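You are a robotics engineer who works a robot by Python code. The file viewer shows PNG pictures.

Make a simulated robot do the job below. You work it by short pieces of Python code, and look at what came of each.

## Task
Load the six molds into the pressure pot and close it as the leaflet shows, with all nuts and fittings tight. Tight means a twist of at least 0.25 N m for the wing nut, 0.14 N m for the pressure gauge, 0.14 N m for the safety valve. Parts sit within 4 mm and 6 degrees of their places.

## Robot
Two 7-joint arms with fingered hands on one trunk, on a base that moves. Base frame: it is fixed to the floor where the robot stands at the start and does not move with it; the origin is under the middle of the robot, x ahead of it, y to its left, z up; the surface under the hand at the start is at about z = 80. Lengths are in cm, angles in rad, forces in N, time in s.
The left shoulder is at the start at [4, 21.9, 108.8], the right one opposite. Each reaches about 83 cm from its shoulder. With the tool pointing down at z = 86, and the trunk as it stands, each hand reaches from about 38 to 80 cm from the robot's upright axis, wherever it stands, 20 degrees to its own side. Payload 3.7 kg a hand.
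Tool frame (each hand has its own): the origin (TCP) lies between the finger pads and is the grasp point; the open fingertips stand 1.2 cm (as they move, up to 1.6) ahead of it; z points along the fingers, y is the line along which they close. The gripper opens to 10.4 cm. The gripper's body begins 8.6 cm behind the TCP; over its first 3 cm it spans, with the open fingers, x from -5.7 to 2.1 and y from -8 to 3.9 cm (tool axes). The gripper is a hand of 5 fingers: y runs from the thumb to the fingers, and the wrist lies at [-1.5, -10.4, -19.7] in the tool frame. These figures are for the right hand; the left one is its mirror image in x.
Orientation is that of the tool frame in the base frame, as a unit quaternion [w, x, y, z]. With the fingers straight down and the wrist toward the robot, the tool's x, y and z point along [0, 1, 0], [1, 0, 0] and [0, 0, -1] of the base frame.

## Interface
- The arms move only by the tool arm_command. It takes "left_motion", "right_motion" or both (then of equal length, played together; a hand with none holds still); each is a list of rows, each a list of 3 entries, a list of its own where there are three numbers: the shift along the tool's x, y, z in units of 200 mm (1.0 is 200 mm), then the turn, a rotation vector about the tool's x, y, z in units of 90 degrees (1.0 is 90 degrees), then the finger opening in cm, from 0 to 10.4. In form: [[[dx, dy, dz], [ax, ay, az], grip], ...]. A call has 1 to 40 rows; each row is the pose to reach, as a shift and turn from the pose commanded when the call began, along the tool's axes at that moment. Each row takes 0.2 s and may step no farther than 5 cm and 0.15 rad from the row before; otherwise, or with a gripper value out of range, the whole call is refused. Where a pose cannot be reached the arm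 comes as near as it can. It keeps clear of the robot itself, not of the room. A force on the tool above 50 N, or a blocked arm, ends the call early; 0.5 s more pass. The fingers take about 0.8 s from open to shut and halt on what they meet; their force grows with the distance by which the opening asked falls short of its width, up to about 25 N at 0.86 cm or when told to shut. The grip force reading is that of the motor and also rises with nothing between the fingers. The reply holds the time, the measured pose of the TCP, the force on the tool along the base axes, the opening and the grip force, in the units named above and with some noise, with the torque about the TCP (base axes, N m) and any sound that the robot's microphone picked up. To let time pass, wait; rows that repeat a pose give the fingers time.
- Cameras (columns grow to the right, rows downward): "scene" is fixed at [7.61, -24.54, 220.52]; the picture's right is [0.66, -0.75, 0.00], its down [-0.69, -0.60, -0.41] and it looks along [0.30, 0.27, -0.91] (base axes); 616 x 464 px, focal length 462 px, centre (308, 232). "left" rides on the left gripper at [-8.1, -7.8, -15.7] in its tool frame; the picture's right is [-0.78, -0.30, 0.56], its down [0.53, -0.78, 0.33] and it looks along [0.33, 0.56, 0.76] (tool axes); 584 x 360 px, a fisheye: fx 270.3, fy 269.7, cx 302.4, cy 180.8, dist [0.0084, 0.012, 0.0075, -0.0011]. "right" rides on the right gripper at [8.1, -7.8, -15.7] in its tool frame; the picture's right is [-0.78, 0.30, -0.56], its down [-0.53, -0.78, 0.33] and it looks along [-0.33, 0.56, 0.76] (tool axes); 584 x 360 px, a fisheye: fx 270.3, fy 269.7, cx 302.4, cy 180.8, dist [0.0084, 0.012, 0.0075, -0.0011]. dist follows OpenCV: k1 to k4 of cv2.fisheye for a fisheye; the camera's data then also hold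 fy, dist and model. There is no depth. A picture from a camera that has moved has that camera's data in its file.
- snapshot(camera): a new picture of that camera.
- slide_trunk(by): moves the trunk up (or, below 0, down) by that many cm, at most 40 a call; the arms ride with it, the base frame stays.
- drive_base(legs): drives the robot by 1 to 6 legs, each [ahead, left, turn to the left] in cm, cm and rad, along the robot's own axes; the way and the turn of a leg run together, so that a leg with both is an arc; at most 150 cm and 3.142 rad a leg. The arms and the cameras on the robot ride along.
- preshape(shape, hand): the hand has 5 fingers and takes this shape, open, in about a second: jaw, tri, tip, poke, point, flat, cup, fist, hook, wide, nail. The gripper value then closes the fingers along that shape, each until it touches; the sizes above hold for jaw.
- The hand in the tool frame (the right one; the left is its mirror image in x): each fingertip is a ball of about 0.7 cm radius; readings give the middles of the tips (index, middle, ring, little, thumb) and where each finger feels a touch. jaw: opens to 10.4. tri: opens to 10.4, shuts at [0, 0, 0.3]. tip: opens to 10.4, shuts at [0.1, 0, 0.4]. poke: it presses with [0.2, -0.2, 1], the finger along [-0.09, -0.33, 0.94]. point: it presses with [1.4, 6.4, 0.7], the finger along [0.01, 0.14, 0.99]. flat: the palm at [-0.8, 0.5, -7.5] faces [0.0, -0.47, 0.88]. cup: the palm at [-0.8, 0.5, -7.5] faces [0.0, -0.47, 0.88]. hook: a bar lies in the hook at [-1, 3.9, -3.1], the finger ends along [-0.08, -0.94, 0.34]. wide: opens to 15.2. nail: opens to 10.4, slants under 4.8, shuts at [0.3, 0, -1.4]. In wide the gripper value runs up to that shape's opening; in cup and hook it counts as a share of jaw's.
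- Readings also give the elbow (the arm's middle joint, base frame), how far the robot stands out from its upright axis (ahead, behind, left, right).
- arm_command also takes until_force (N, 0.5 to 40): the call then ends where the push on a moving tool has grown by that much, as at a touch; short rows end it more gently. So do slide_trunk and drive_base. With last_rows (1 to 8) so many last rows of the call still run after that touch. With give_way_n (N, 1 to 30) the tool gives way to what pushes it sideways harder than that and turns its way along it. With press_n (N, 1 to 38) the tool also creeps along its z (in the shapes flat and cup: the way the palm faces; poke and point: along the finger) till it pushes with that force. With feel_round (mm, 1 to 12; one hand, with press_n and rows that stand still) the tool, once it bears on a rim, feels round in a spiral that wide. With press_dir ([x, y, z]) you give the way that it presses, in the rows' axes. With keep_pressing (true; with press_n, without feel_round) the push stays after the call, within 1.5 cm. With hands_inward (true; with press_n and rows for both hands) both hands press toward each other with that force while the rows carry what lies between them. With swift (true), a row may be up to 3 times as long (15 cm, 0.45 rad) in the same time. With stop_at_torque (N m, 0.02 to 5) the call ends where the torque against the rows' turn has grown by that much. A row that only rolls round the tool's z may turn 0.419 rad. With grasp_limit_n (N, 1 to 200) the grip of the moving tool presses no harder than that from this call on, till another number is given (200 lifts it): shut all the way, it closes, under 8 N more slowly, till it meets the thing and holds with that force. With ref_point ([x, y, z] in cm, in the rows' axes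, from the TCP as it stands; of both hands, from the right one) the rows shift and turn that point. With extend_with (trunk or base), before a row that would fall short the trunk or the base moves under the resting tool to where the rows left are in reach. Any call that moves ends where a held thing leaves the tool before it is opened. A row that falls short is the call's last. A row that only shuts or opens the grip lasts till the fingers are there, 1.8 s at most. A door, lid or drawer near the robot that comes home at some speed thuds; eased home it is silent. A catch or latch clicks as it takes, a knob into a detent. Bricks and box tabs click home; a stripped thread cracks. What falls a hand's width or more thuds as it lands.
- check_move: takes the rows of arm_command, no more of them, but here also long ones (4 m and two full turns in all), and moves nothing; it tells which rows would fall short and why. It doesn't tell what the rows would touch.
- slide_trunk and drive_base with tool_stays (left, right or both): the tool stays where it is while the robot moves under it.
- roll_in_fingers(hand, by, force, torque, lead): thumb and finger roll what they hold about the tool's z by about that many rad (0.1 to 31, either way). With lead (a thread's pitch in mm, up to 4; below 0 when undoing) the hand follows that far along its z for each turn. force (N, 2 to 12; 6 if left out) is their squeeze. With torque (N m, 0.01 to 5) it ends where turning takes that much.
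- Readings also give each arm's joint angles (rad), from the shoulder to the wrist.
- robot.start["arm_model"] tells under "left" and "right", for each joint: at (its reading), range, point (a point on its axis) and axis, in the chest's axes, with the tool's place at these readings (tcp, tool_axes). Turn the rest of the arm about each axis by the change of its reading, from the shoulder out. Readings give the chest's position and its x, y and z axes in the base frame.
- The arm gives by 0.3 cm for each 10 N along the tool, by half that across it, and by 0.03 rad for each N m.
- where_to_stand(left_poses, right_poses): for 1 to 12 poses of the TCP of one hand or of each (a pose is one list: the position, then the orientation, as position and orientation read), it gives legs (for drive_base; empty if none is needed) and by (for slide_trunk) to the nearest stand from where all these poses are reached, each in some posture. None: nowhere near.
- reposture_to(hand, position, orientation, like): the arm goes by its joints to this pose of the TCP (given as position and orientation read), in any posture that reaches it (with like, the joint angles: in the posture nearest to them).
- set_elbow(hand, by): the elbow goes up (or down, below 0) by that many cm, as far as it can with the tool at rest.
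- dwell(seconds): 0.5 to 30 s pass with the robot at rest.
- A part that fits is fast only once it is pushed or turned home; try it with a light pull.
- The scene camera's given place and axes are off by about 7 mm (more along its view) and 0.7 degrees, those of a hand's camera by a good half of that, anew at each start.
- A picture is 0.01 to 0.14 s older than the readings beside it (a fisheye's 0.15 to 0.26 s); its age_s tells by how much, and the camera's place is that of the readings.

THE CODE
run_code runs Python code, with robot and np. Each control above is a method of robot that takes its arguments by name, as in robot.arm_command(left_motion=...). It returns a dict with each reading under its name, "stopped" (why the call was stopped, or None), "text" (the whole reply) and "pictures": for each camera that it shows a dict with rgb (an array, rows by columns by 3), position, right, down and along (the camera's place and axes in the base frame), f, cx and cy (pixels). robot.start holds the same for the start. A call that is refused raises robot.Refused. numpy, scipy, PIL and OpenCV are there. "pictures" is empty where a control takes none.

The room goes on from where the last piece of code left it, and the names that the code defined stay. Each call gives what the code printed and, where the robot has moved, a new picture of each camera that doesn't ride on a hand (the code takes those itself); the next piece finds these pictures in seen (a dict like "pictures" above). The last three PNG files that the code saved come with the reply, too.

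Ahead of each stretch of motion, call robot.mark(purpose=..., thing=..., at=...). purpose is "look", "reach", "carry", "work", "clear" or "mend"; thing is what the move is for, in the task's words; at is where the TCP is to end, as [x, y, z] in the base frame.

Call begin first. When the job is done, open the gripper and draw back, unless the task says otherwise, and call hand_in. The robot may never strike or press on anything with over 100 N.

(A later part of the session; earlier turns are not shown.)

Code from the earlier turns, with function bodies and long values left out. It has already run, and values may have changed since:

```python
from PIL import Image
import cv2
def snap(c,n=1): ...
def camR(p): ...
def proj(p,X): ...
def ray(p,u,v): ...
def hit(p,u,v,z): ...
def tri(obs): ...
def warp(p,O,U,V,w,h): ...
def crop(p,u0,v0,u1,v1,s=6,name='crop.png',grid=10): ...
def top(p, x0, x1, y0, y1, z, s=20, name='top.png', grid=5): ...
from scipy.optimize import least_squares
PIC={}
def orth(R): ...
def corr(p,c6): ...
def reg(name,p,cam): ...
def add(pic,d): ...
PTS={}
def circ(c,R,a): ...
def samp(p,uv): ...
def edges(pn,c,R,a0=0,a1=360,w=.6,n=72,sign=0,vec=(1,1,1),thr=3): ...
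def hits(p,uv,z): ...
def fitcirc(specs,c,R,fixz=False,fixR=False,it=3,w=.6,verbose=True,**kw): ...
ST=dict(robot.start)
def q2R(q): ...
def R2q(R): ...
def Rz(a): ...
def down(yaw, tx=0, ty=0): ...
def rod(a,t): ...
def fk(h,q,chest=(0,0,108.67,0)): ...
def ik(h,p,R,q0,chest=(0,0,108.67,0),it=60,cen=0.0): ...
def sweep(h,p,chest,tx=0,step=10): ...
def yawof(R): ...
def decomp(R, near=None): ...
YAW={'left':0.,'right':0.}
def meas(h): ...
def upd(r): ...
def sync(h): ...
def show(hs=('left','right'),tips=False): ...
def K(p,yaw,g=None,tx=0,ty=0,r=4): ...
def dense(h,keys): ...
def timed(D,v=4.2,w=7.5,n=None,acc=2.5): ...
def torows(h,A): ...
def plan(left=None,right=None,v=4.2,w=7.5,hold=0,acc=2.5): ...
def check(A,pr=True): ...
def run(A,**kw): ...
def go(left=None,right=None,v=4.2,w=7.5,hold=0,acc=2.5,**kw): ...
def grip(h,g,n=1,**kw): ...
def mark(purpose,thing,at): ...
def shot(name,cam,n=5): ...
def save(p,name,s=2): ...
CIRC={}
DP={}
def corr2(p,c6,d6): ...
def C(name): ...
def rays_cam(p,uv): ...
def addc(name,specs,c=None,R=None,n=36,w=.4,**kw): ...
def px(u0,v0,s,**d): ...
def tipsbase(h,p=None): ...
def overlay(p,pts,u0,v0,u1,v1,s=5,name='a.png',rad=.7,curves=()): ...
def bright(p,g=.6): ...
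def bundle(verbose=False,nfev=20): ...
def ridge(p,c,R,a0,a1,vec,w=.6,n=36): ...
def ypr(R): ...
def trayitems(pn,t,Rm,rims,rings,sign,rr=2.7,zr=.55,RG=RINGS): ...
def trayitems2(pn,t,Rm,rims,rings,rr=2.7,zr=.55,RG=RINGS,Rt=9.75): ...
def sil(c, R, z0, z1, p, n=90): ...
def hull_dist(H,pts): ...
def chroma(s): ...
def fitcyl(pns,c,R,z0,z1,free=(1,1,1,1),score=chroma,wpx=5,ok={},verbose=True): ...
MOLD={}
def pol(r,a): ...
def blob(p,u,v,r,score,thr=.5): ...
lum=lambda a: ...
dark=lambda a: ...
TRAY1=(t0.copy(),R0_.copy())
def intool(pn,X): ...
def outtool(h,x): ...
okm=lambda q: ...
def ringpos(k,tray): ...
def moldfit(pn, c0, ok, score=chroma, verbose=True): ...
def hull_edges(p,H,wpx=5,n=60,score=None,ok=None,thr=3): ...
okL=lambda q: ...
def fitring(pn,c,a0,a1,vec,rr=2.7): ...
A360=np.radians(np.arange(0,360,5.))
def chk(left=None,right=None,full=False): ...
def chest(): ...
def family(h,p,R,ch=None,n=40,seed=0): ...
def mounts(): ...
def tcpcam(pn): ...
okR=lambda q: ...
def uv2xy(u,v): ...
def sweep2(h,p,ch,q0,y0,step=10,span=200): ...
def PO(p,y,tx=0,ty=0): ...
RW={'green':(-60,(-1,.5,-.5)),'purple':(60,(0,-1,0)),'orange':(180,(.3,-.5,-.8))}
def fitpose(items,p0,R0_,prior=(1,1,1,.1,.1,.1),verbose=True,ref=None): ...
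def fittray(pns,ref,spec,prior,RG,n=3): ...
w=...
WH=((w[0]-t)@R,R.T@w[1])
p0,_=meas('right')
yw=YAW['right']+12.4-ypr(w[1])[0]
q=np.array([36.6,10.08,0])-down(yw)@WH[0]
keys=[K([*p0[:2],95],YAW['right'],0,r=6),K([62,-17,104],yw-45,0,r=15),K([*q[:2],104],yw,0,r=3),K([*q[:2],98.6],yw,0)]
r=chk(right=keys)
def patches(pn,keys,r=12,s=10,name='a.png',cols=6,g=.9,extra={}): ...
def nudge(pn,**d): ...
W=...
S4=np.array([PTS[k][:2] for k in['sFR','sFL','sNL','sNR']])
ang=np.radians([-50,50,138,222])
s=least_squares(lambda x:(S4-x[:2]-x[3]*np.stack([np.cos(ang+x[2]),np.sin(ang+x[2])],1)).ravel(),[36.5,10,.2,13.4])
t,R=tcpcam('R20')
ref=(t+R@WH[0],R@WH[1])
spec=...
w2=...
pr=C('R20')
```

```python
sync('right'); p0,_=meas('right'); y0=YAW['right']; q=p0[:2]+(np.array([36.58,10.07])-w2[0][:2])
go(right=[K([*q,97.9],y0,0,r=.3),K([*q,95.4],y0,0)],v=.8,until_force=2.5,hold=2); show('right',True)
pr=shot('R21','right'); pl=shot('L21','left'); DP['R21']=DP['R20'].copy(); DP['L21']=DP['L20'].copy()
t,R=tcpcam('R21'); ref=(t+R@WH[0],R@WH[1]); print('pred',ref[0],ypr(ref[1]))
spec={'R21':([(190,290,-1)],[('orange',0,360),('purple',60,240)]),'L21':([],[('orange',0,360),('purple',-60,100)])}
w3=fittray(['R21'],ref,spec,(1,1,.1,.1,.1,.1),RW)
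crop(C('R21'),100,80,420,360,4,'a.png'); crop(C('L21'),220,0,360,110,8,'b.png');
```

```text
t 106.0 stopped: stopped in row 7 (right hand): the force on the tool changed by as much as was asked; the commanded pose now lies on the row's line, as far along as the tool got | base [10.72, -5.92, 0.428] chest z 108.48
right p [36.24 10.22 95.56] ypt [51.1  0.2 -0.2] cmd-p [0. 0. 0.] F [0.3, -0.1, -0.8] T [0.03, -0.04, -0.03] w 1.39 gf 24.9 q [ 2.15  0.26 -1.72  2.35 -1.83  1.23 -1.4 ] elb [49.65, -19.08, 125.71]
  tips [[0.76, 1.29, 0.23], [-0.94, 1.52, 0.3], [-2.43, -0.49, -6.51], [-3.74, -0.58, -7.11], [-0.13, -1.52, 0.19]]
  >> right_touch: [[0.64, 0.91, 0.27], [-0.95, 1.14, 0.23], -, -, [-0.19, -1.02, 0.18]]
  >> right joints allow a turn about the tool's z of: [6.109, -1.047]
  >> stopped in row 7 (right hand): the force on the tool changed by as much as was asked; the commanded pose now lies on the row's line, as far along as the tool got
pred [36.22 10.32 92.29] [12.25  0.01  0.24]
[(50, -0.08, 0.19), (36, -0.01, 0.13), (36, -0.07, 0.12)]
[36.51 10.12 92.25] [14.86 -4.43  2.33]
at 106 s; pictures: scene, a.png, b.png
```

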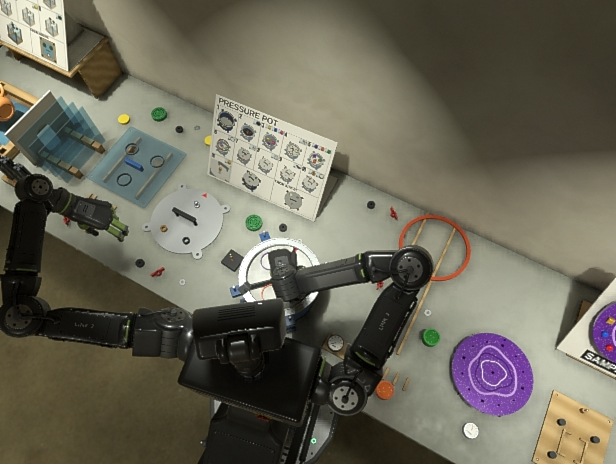

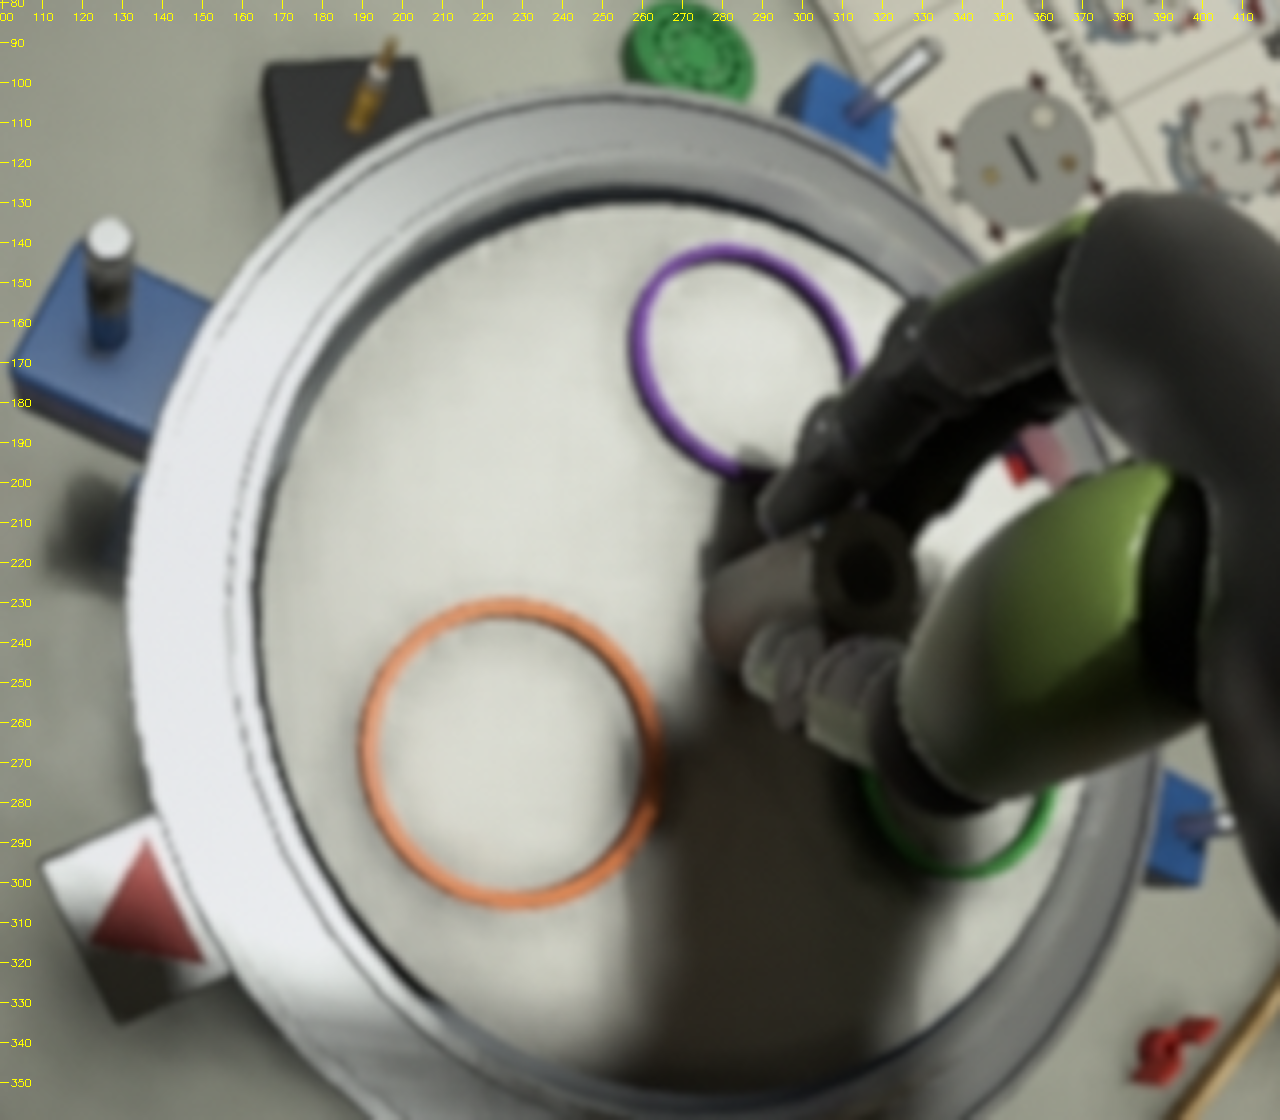

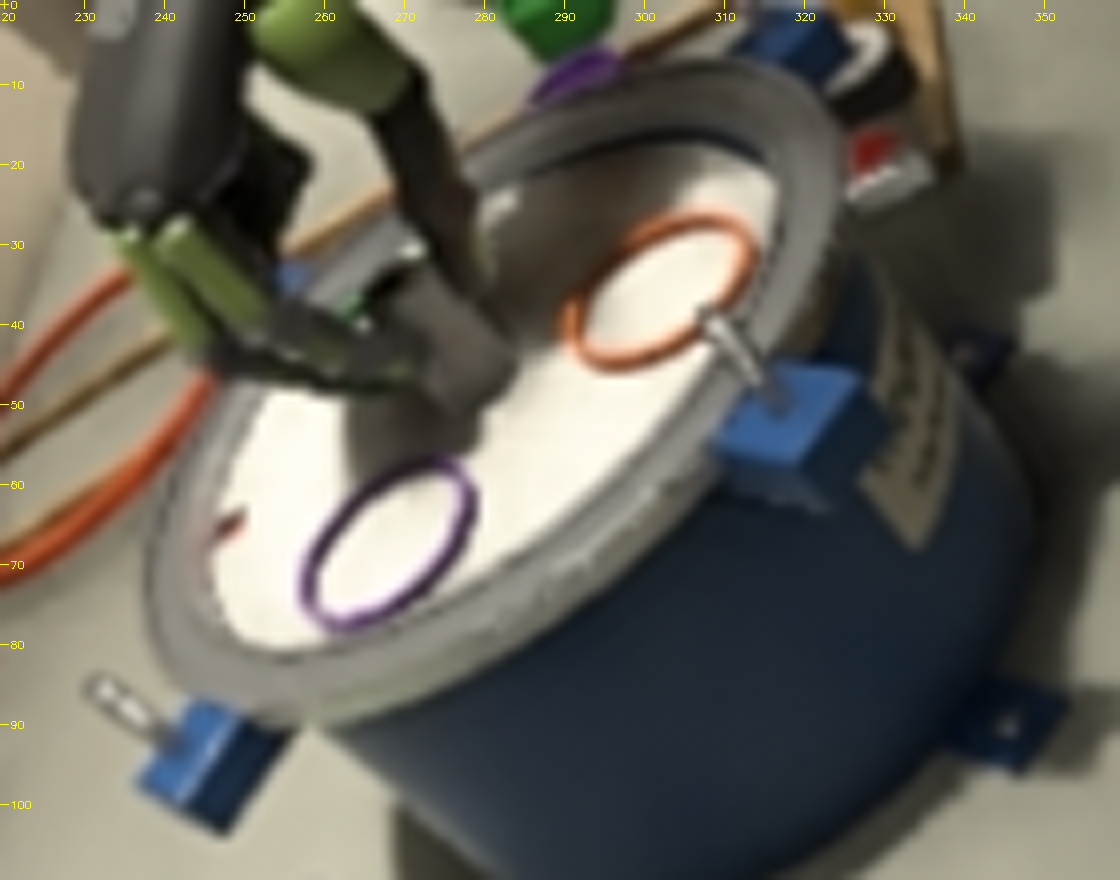

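```python
def ribpts(z=92.4):
    R=Rz(12.5); P=[[x,y,z] for x in np.arange(8.7,10,.05) for y in(-.4,.4)]+[[8.7,y,z] for y in np.arange(-.4,.4,.05)]
    return np.array(P)@R.T+[36.56,10.12,0]
def notchpts(w): return w[0]+np.array([[x,y,0] for x in np.arange(8.6,9.8,.2) for y in(-.55,.55)])@w[1].T
a=overlay(C('R21'),[],338,178,372,212,22,None,curves=[ribpts(),notchpts(w3)]); b=crop(C('R21'),338,178,372,212,22,None,5)
c=overlay(C('R20'),[],334,182,368,216,22,None,curves=[notchpts(w2)]); d=crop(C('R20'),334,182,368,216,22,None,5)
Image.fromarray(np.vstack([np.hstack([a,b]),np.hstack([c,d])])).save('a.png')
ps=shot('S21','scene'); a=overlay(ps,[],282,238,312,268,24,None,curves=[ribpts(),notchpts(w3)]); b=overlay(C('S18'),[],282,238,312,268,24,None,curves=[ribpts()]); Image.fromarray(np.hstack([a,b])).save('b.png')
overlay(C('L13'),[],180,315,290,360,12,'c.png',curves=[ribpts(),ribpts(81.9)]);
```

```text
at 106 s; pictures: a.png, b.png, c.png
```

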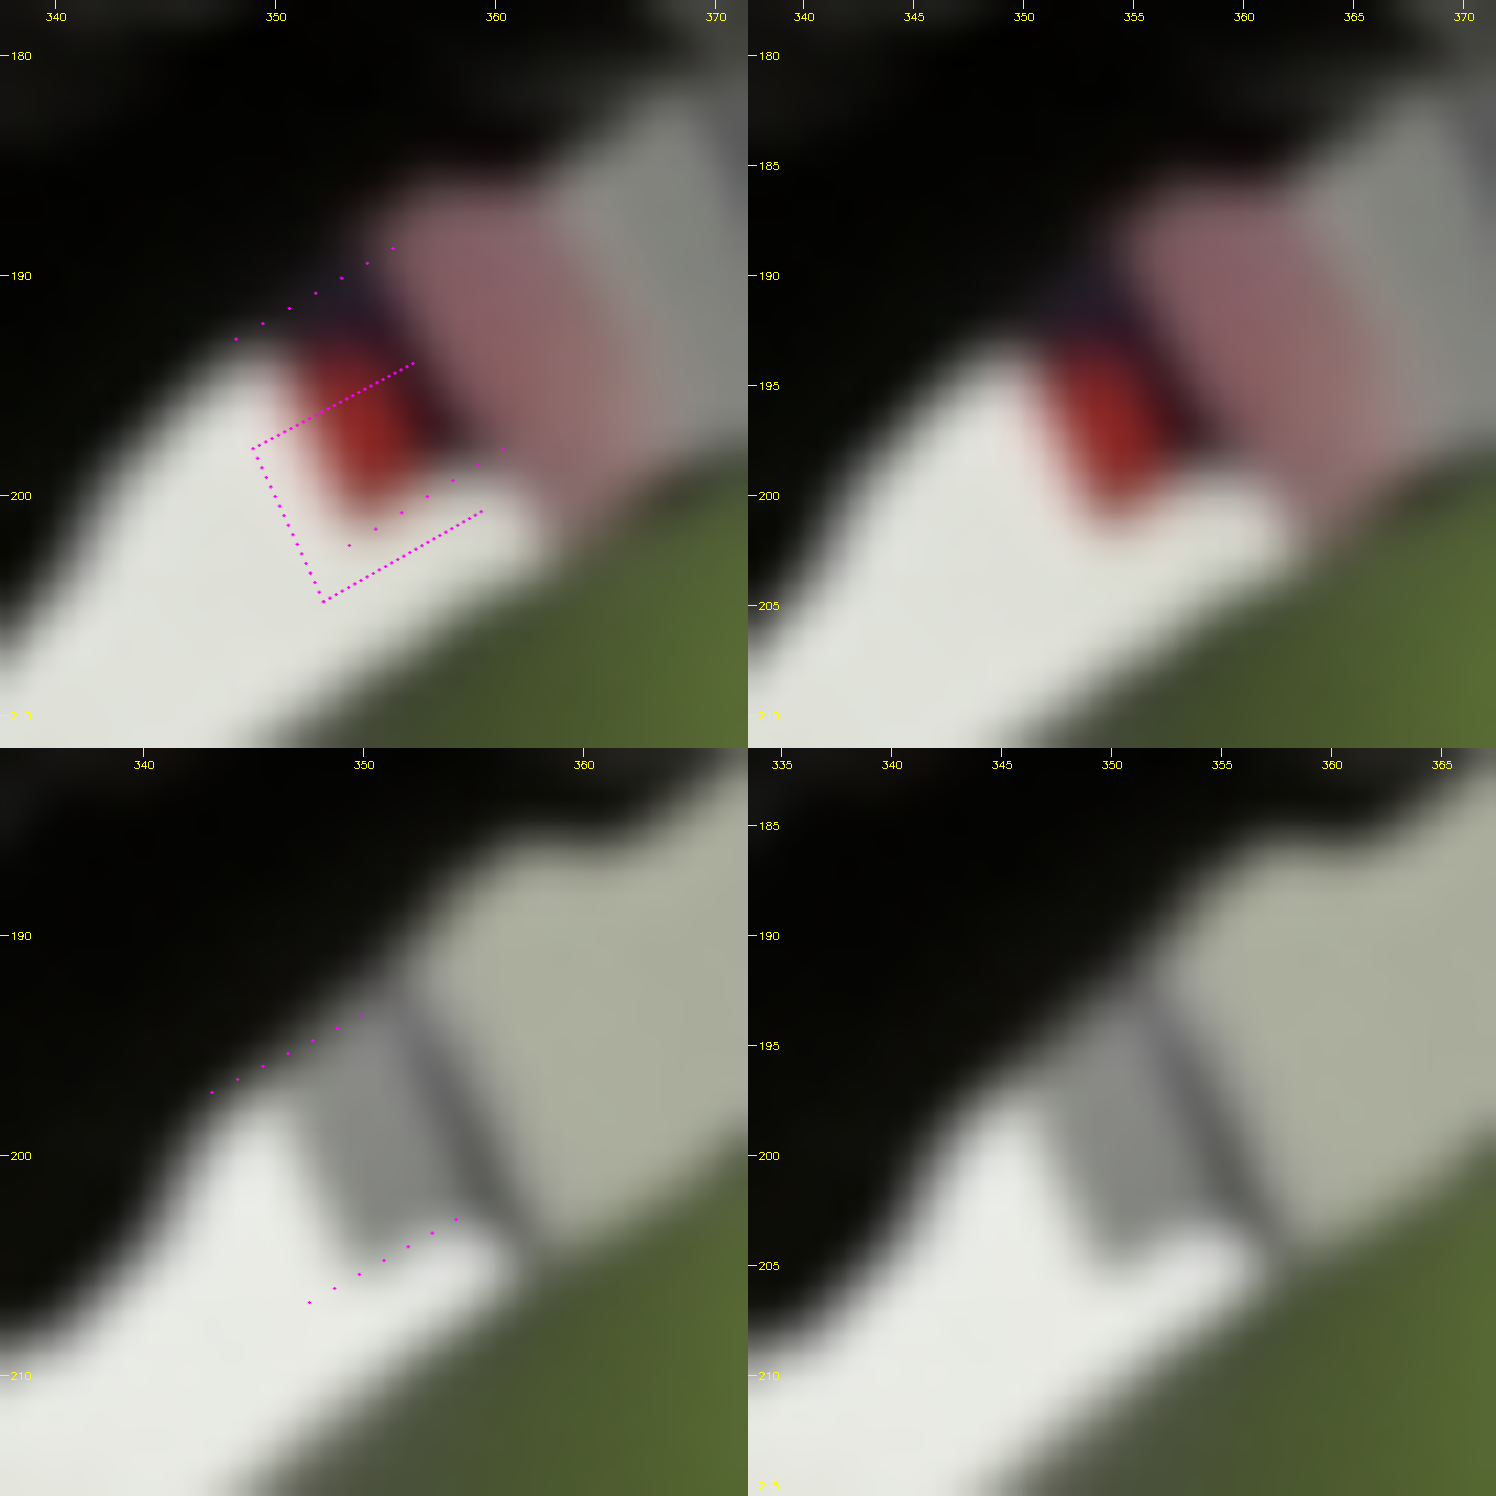

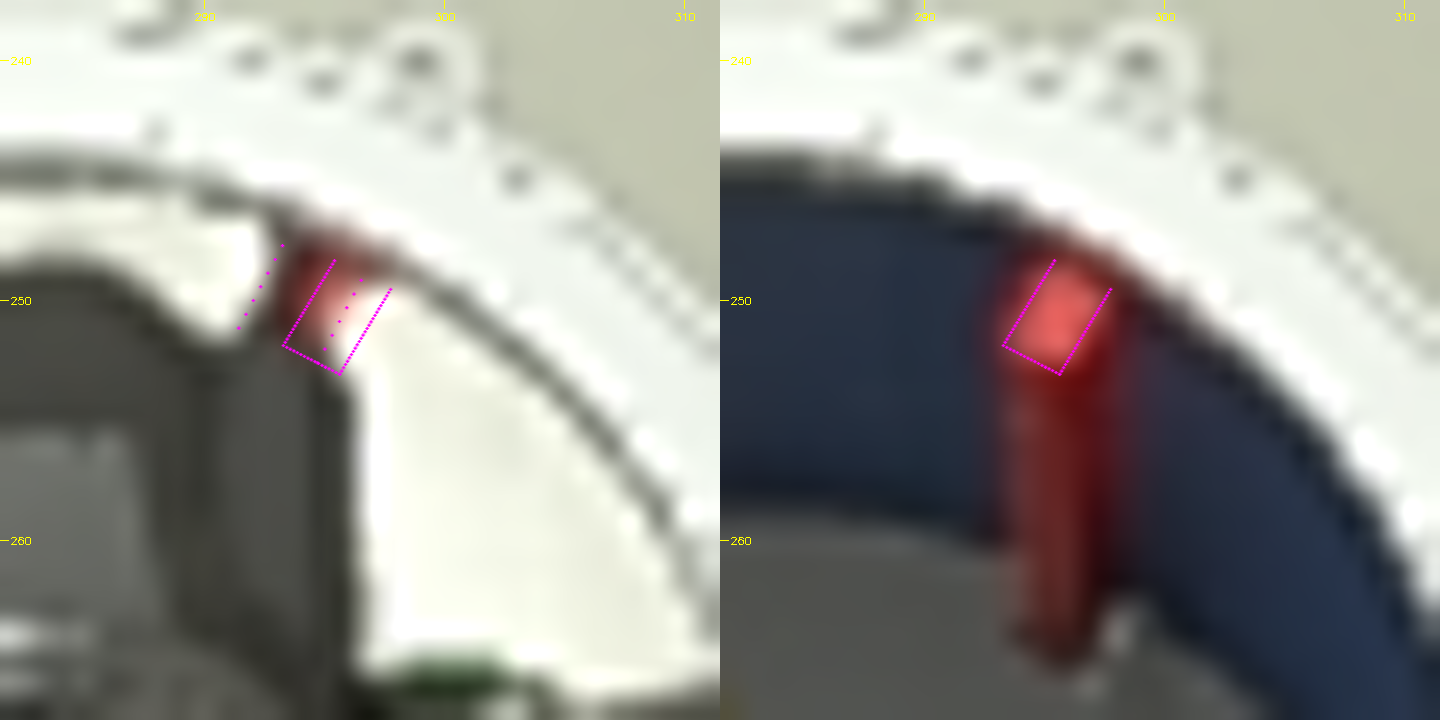

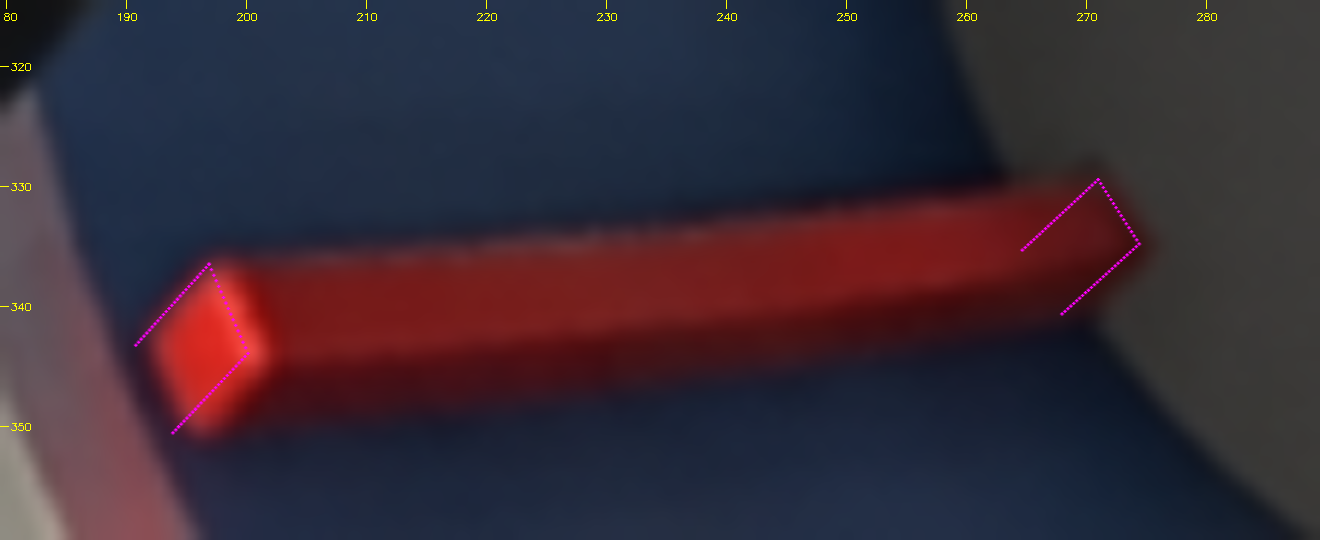

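```python
sync('right'); p0,_=meas('right'); y0=YAW['right']
go(right=[K([p0[0]+.05,p0[1],p0[2]+.05],y0-2.8,0)],v=.5,w=1.2,hold=2); show('right',True)
pr=shot('R22','right'); pl=shot('L22','left'); DP['R22']=DP['R20'].copy(); DP['L22']=DP['L20'].copy(); ps=shot('S22','scene')
t,R=tcpcam('R22')
spec={'R22':([(190,290,-1)],[('orange',0,360),('purple',60,240)]),'L22':([],[('orange',0,360),('purple',-60,100)])}
w4=fittray(['R22'],(w3[0],Rz(-2)@w3[1]),spec,(1,1,.2,.1,.1,.1),RW)
a=overlay(ps,[],282,238,312,268,24,None,curves=[ribpts(),notchpts(w4)]); b=overlay(C('R22'),[],340,180,370,210,24,None,curves=[ribpts(),notchpts(w4)]); Image.fromarray(np.hstack([a,b])).save('b.png')
crop(C('L22'),220,0,360,110,8,'a.png');
```

```text
t 107.5 stopped: None | base [10.73, -5.92, 0.428] chest z 108.48
right p [36.51 10.03 95.7 ] ypt [48.2 -0.1  0.1] cmd-p [-0.22  0.19 -0.09] F [-0.7, 0.7, -0.8] T [0.01, -0.08, 0.02] w 1.38 gf 25.2 q [ 2.16  0.25 -1.72  2.35 -1.83  1.26 -1.35] elb [49.76, -19.1, 125.73]
  tips [[0.76, 1.29, 0.23], [-0.94, 1.52, 0.3], [-2.43, -0.49, -6.51], [-3.74, -0.58, -7.11], [-0.2, -1.5, 0.18]]
  >> left_mean force: [0.35, 0.09, 0.03]
  >> right_mean force: [0.35, 0.01, -0.69]
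  >> right_touch: [[0.55, 0.98, 0.33], [-0.83, 1.18, 0.27], -, -, [-0.35, -0.98, 0.15]]
  >> right joints allow a turn about the tool's z of: [5.934, -1.047]
[(51, -0.1, 0.2), (36, -0.07, 0.13), (36, -0.03, 0.12)]
[36.72 10.06 92.33] [13.44 -3.7   1.14]
at 108 s; pictures: scene, b.png, a.png
```

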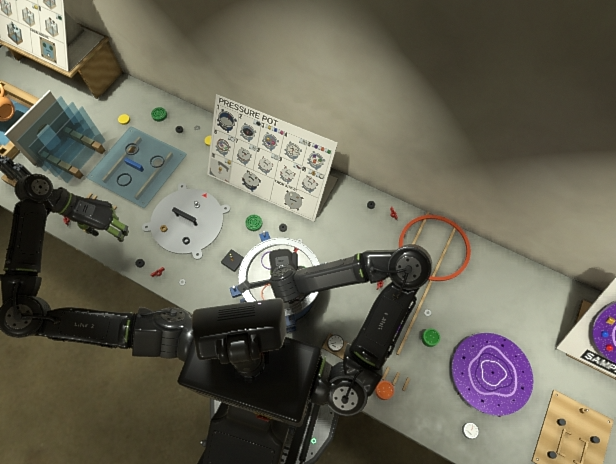

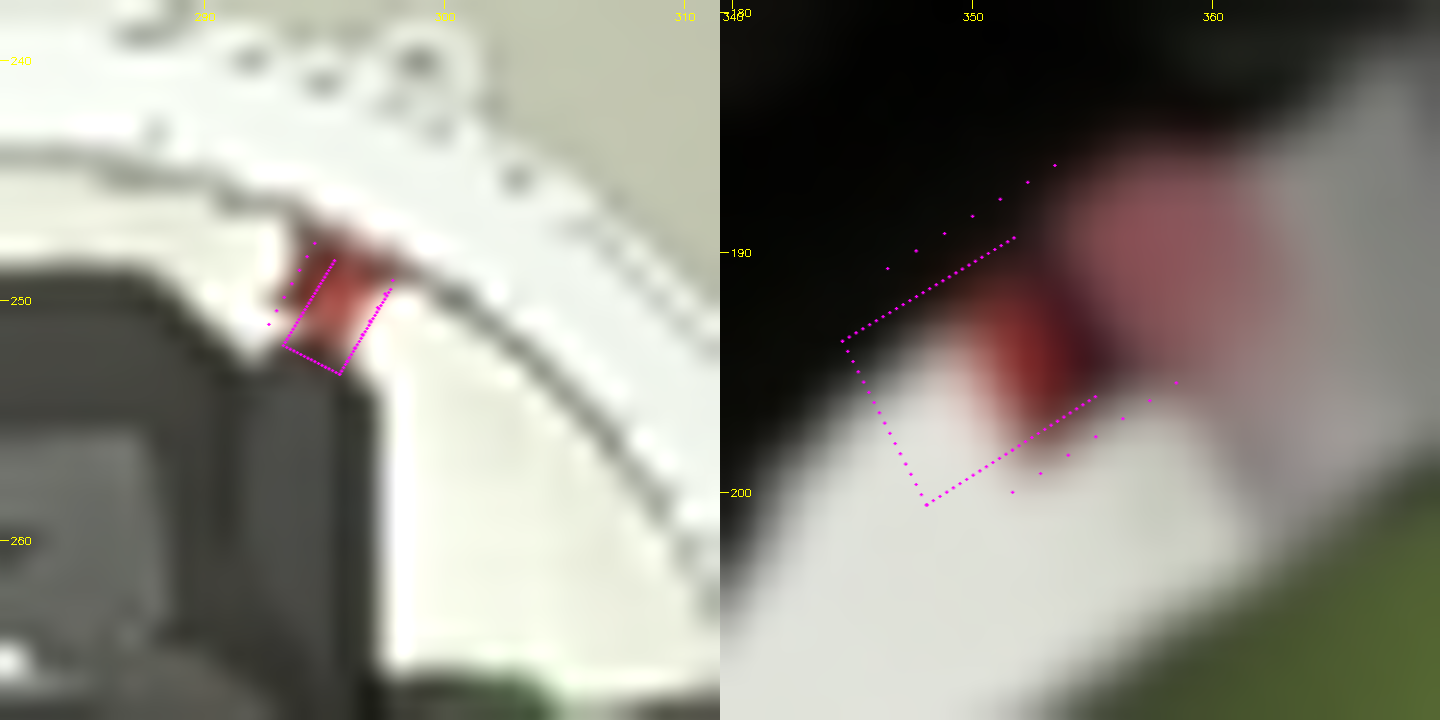

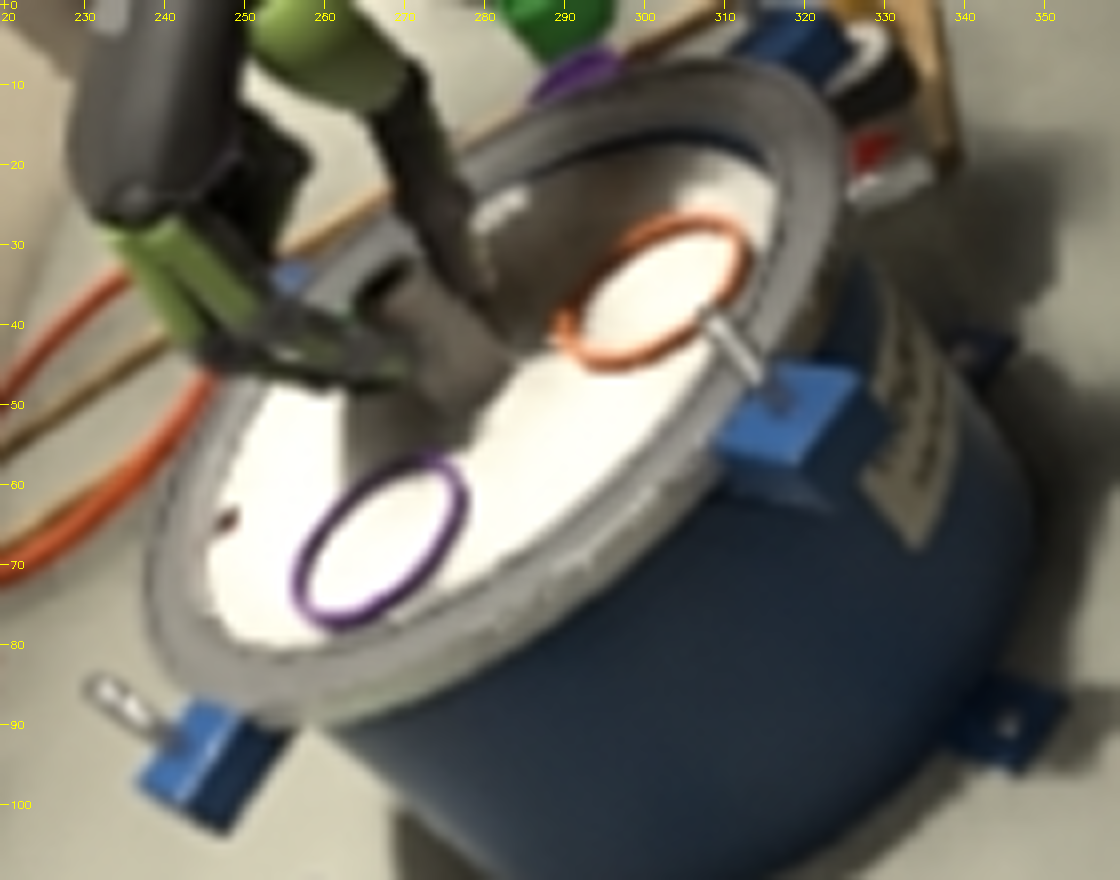

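```python
sync('right'); p0,_=meas('right'); y0=YAW['right']
go(right=[K([p0[0]-.16,p0[1]+.03,p0[2]-.05],y0-1.4,0)],v=.5,w=1.2,hold=2); show('right',True)
def look_tray(n,ref):
    pr=shot(f'R{n}','right'); DP[f'R{n}']=DP['R20'].copy(); ps=shot(f'S{n}','scene')
    w=fittray([f'R{n}'],ref,{f'R{n}':([(190,290,-1)],[('orange',0,360),('purple',60,240)])},(1,1,.2,.1,.1,.1),RW)
    a=overlay(ps,[],282,238,312,268,24,None,curves=[ribpts(),notchpts(w)]); b=overlay(C(f'R{n}'),[],340,180,370,210,24,None,curves=[ribpts(),notchpts(w)]); Image.fromarray(np.hstack([a,b])).save('b.png')
    return w
w5=look_tray(23,(w4[0],Rz(-1)@w4[1]))
```

```text
t 108.8 stopped: None | base [10.72, -5.92, 0.428] chest z 108.48
right p [36.31 10.28 95.65] ypt [47.2 -0.1  0.3] cmd-p [ 0.04 -0.22  0.  ] F [0.5, 0.5, -2.4] T [0.03, -0.03, 0.0] w 1.39 gf 25.6 q [ 2.16  0.24 -1.72  2.35 -1.83  1.27 -1.32] elb [49.38, -18.54, 125.57]
  tips [[0.76, 1.29, 0.23], [-0.94, 1.52, 0.3], [-2.43, -0.49, -6.51], [-3.74, -0.58, -7.11], [-0.03, -1.55, 0.15]]
  >> left_mean force: [-0.06, -0.08, -0.32]
  >> right_mean force: [-0.07, -0.43, -1.87]
  >> right_touch: [[0.59, 0.87, 0.28], [-0.95, 1.15, 0.35], -, -, [-0.11, -1.03, 0.17]]
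  >> right joints allow a turn about the tool's z of: [5.934, -1.047]
[(49, -0.16, 0.34), (36, -0.04, 0.1), (36, -0.04, 0.19)]
[36.42 10.24 92.17] [11.16 -1.82  0.91]
at 109 s; pictures: scene, b.png
```

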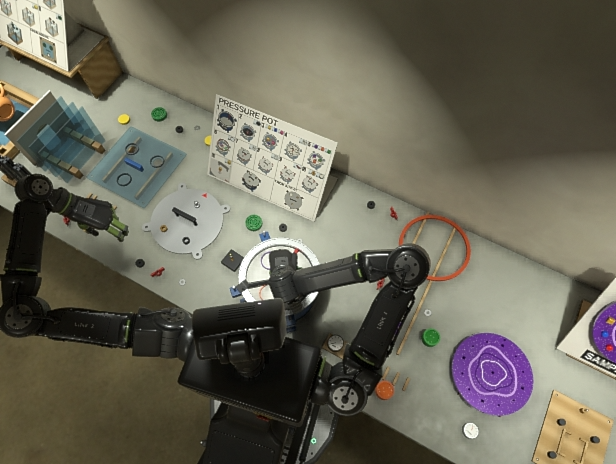

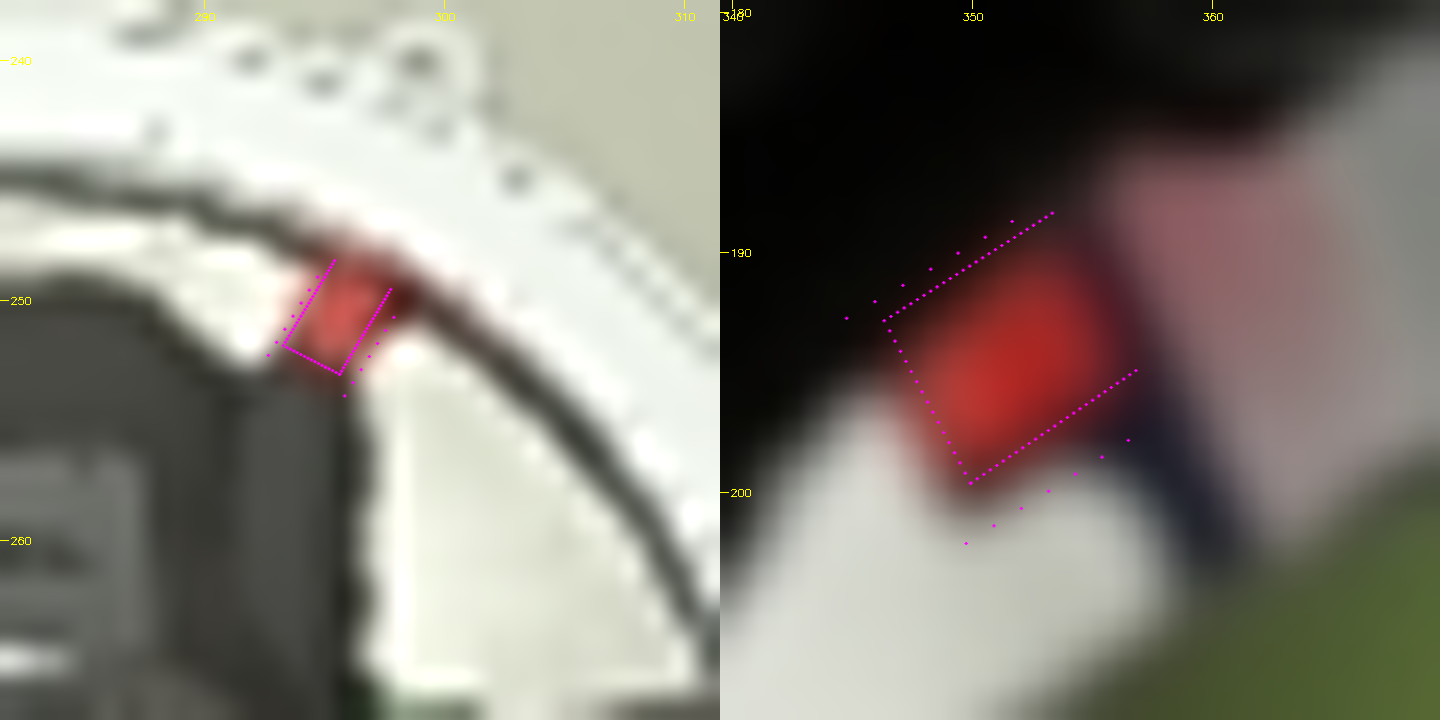

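```python
sync('right'); p0,_=meas('right'); y0=YAW['right']; q=p0[:2]+[.17,-.13]
go(right=[K([*q,94.8],y0+1,0,r=.3),K([*q,88.9],y0+1,0)],v=.8,until_force=4,hold=2); show('right',True)
pr=shot('R24','right'); DP['R24']=DP['R20'].copy(); t,R=tcpcam('R24')
w6=fittray(['R24'],(t+R@WH[0],Rz(12.3)),{'R24':([],[('orange',0,360),('purple',60,240)])},(1,1,.2,.1,.1,.1),RW)
save(pr,'a.png')
```

```text
t 112.0 stopped: stopped in row 9 (right hand): the force on the tool changed by as much as was asked; the commanded pose now lies on the row's line, as far along as the tool got | base [10.73, -5.92, 0.428] chest z 108.48
right p [36.47 10.14 90.6 ] ypt [48.2 -0.2 -0.3] cmd-p [0. 0. 0.] F [0.4, 0.1, 0.5] T [0.01, -0.01, 0.02] w 1.39 gf 25.3 q [ 2.05  0.19 -1.84  2.38 -2.03  1.27 -1.22] elb [50.65, -16.66, 122.3]
  tips [[0.76, 1.29, 0.23], [-0.94, 1.52, 0.3], [-2.43, -0.49, -6.51], [-3.74, -0.58, -7.11], [-0.03, -1.55, 0.15]]
  >> right_touch: [[0.63, 0.91, 0.31], [-0.96, 1.04, 0.28], -, -, [-0.23, -1.01, 0.27]]
  >> right joints allow a turn about the tool's z of: [6.109, -0.873]
  >> stopped in row 9 (right hand): the force on the tool changed by as much as was asked; the commanded pose now lies on the row's line, as far along as the tool got
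[(36, -0.08, 0.09), (36, -0.01, 0.14)]
[36.55  9.94 86.99] [12.65  0.03  0.09]
at 112 s; pictures: scene, a.png
```

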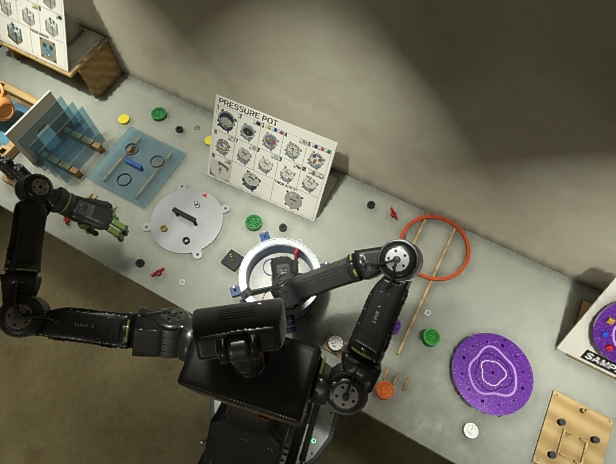

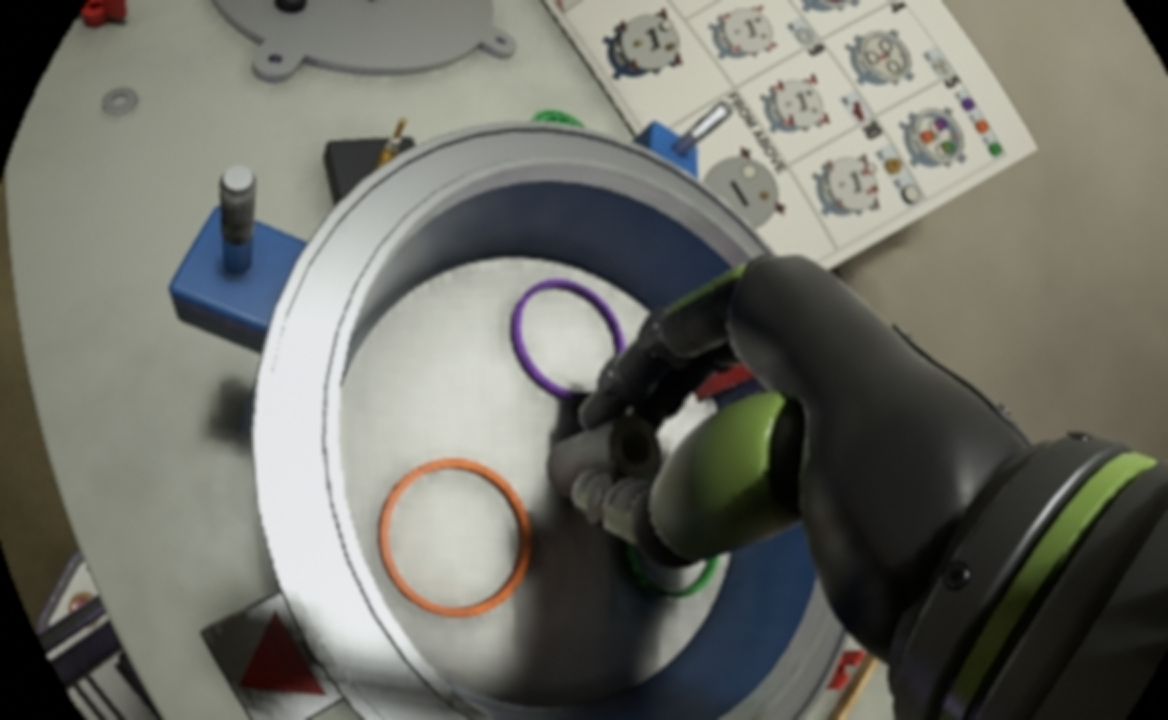

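```python
def ov(pn,c,zs,box,s,R=1.8,g=.5):
    return overlay(bright(C(pn),g),[],*box,s,None,curves=[circ([c[0],c[1],z],r,A360) for z,r in zs])
a=ov('L1',CIRC['btray'][0],[(80.7,1.8),(85,1.8),(85.6,1.8),(89,.4)],(325,220,395,280),10)
b=ov('L2',[62.38,6.72],[(80.7,1.8),(85,1.8),(85.6,1.8)],(255,180,355,266),7)
c=ov('S8',TRAY1[0],[(81.9,1.8),(86.15,1.8),(86.75,1.8),(90.2,.4)],(268,272,296,296),25)
d=ov('L0',CIRC['btray'][0],[(80.7,1.8),(85,1.8),(85.6,1.8),(89,.4)],(445,60,495,103),14)
W=np.zeros((1210,1400,3),np.uint8); W[:600,:700]=a; W[:602,700:1400]=b; W[605:1205,:700]=c; W[605:1207,700:]=d; Image.fromarray(W).save('a.png')
```

```text
at 112 s; pictures: a.png
```

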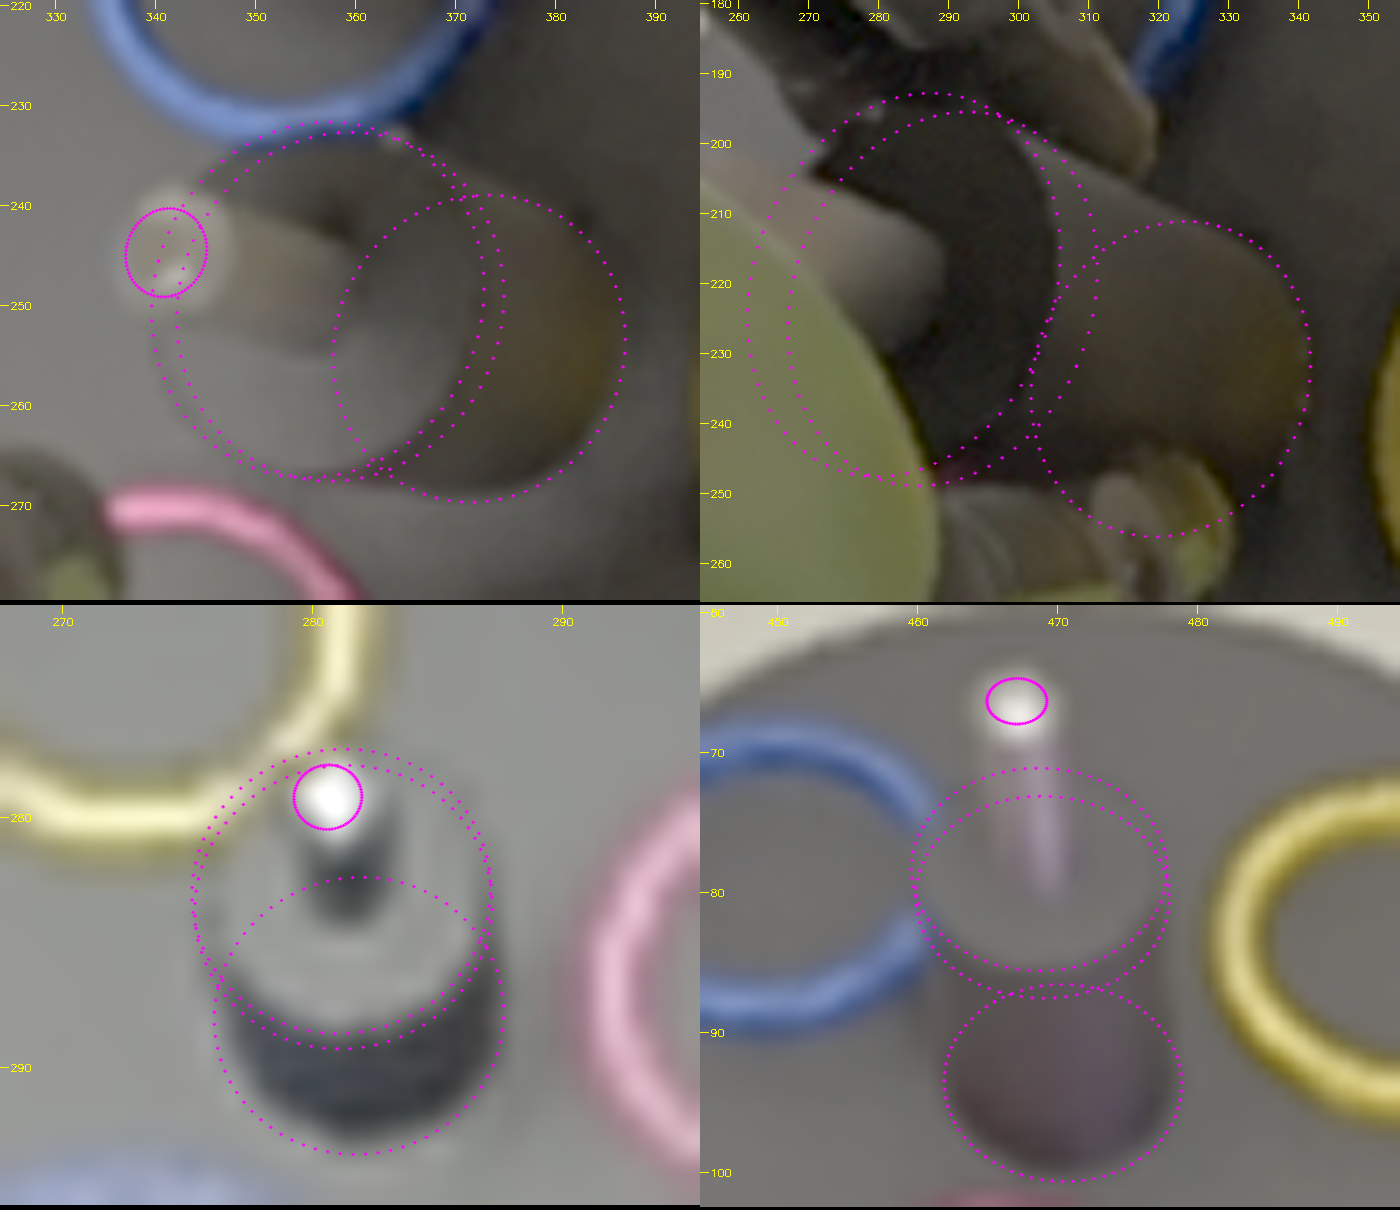

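```python
TRAY2=(np.array([36.6,10.0,87.17]),Rz(12.6))
def ringpos2(k):
    a=np.radians(RW[k][0]); return TRAY2[0]+TRAY2[1]@np.array([5.8*np.cos(a),5.8*np.sin(a),0])
sync('right'); p0,_=meas('right'); y0=YAW['right']
def moldkeys(k,yp,yl,zc=102):
    m=MOLD[k]; tg=ringpos2(k)
    return [K([*m[:2],zc-2],yp,6.6,r=6),K([*m[:2],82.7],yp,6.6,r=0),K([*m[:2],zc],yp,6.6,r=5),K([*tg[:2],zc],yl,6.6,r=3),K([*tg[:2],89.6],yl,6.6,r=0),K([*tg[:2],zc],yl,6.6,r=3)]
up=[K([*p0[:2],102],y0,4,r=3)]
for k,opts in dict(purple=[(20,10),(-20,10),(-60,10),(50,15)],green=[(-30,-105),(-60,-105),(-90,-115),(0,-110)],orange=[(110,105),(140,105),(170,105),(-150,-250),(-180,-240),(-150,-77)]).items():
    for yp,yl in opts: print(k,yp,yl,chk(right=up+moldkeys(k,yp,yl)))
```

```text
purple 20 10 right rows 7-24/37 from [ 41.  -2. 101.  38.] to [ 45.  -8. 102.  16.] (row 7: joint 4 at its end (1 is at the shoulder); short by 1.7 cm and 0.017 rad; another postu
purple -20 10 right rows 8-24/38 from [ 42.  -5. 101.  17.] to [ 46. -12. 102. -11.] (row 8: joint 4 at its end (1 is at the shoulder); short by 2.8 cm and 0.087 rad; another postu
purple -60 10 right rows 19-22/40 from [ 50. -23.  91. -60.] to [ 50. -23.  91. -60.] (row 19: joint 4 at its end (1 is at the shoulder); short by 3.2 cm and 0.0 rad; another postur
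purple 50 15 right rows 7-24/37 from [ 41.  -2. 101.  49.] to [ 45.  -8. 102.  37.] (row 7: joint 4 at its end (1 is at the shoulder); short by 2.0 cm and 0.0 rad; another posture
green -30 -105 right rows 7-25/40 from [ 42.  -2. 101.  26.] to [ 52. -26. 102. -45.] (row 7: joint 4 at its end (1 is at the shoulder); short by 0.6 cm and 0.017 rad; another postu
green -60 -105 right rows 8-25/40 from [ 43.  -6. 101.   9.] to [ 53. -30. 102. -64.] (row 8: joint 4 at its end (1 is at the shoulder); short by 2.3 cm and 0.087 rad; another postu
green -90 -115 right rows 18-27/40 from [ 53. -31. 100. -81.] to [ 52. -26. 102. -95.] (row 18: joint 3, 6 at its end (1 is at the shoulder); short by 2.3 cm and 0.122 rad; another p
green 0 -110 right rows 6-25/40 from [ 42.  -2. 101.  35.] to [ 50. -21. 102. -36.] (row 6: joint 4 at its end (1 is at the shoulder); short by 1.1 cm and 0.017 rad; another postu
orange 110 105 right rows 6-29/39 from [ 36.   1. 102.  62.] to [ 32.  -4. 102. 107.] (row 6: joint 4 at its end (1 is at the shoulder); short by 1.2 cm and 0.035 rad; another postu
orange 140 105 right rows 7-29/40 from [ 36.  -1. 101.  72.] to [ 32.  -8. 102. 119.] (row 7: joint 4 at its end (1 is at the shoulder); short by 3.0 cm and 0.105 rad; another postu
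orange 170 105 right rows 7-29/40 from [ 36.  -1. 101.  80.] to [ 32. -12. 102. 138.] (row 7: joint 4 at its end (1 is at the shoulder); short by 2.4 cm and 0.105 rad; another postu
orange -150 -250 right rows 15-29/40 from [ 34. -18. 101. -82.] to [  33.  -19.  102. -182.] (row 15: joint 4 at its end (1 is at the shoulder); short by 1.8 cm and 0.122 rad; another post
orange -180 -240 right rows 19-31/40 from [  34.  -23.  100. -132.] to [  32.  -16.  102. -203.] (row 19: joint 4 at its end (1 is at the shoulder); short by 2.8 cm and 5.969 rad; another post
orange -150 -77 right rows 16-40/40 from [ 34. -19. 101. -88.] to [ 31.   9. 102. -77.] (row 16: joint 4 at its end (1 is at the shoulder); short by 3.3 cm and 0.244 rad; another post
at 112 s; pictures: scene
```

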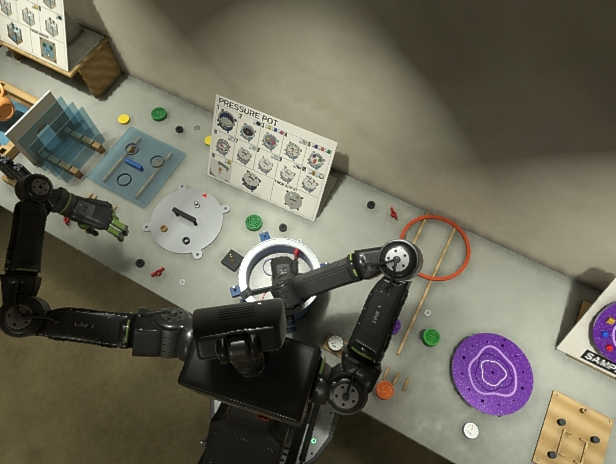

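```python
def drive_to(x,y,hd,**kw):
    bx,by,bh=ST['robot x, y, heading']; dth=np.radians(hd)-bh; a=-(bh+dth/2); d=np.array([x-bx,y-by])
    leg=np.array([[np.cos(a),-np.sin(a)],[np.sin(a),np.cos(a)]])@d/np.sinc(dth/2/np.pi)
    r=upd(robot.drive_base(legs=[[float(leg[0]),float(leg[1]),float(dth)]],**kw))
    for h in YAW:
        if kw.get('tool_stays') not in(h,'both'): YAW[h]+=np.degrees(ST['robot x, y, heading'][2]-bh)
        sync(h)
    return r
mark('clear','upper tray',[*p0[:2],103])
grip('right',3.6)
go(right=[K([*p0[:2],100],y0,3.8,r=3),K([41,9,103],y0-10,6)]); show('right')
mark('reach','purple mold',[*MOLD['purple'][:2],82.7])
drive_to(0,0,0); show()
ps=shot('S25','scene'); crop(ps,225,220,335,330,10,'b.png')
for yp,yl in[(0,5),(-20,5),(-40,10),(-40,0)]: print(yp,yl,chk(right=moldkeys('purple',yp,yl)))
```

```text
t 115.0 stopped: None | base [10.73, -5.92, 0.428] chest z 108.51
right p [ 40.88   9.05 102.84] ypt [38.2  0.2  0.1] cmd-p [ 0.12 -0.05  0.16] F [-0.8, 0.1, 0.6] T [0.0, -0.01, -0.02] w 5.77 gf 0.0 q [ 2.26  0.38 -1.64  2.22 -1.59  1.36 -1.49] elb [48.62, -23.41, 127.46]
  >> right joints allow a turn about the tool's z of: [5.411, -1.047]
t 117.2 stopped: None | base [-0.01, 0.26, -0.01] chest z 108.49
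left p [ 24.23  50.23 105.96] ypt [-80.7  -0.2   0.2] cmd-p [0. 0. 0.] F [-0.4, 0.4, 0.4] T [-0.02, -0.02, 0.0] w 5.73 gf 0.2 q [ 0.81  1.98 -0.59  1.54  2.52 -1.82 -1.48] elb [-2.95, 51.86, 117.95]
right p [ 33.65   1.12 102.87] ypt [13.5  0.2  0. ] cmd-p [0. 0. 0.] F [-0.8, 0.0, -0.1] T [0.03, -0.01, 0.0] w 5.77 gf 0.1 q [ 2.26  0.38 -1.64  2.22 -1.59  1.36 -1.49] elb [27.05, -31.86, 127.71]
0 5 ok 33
-20 5 ok 33
-40 10 ok 33
-40 0 ok 33
at 117 s; pictures: scene, b.png
```

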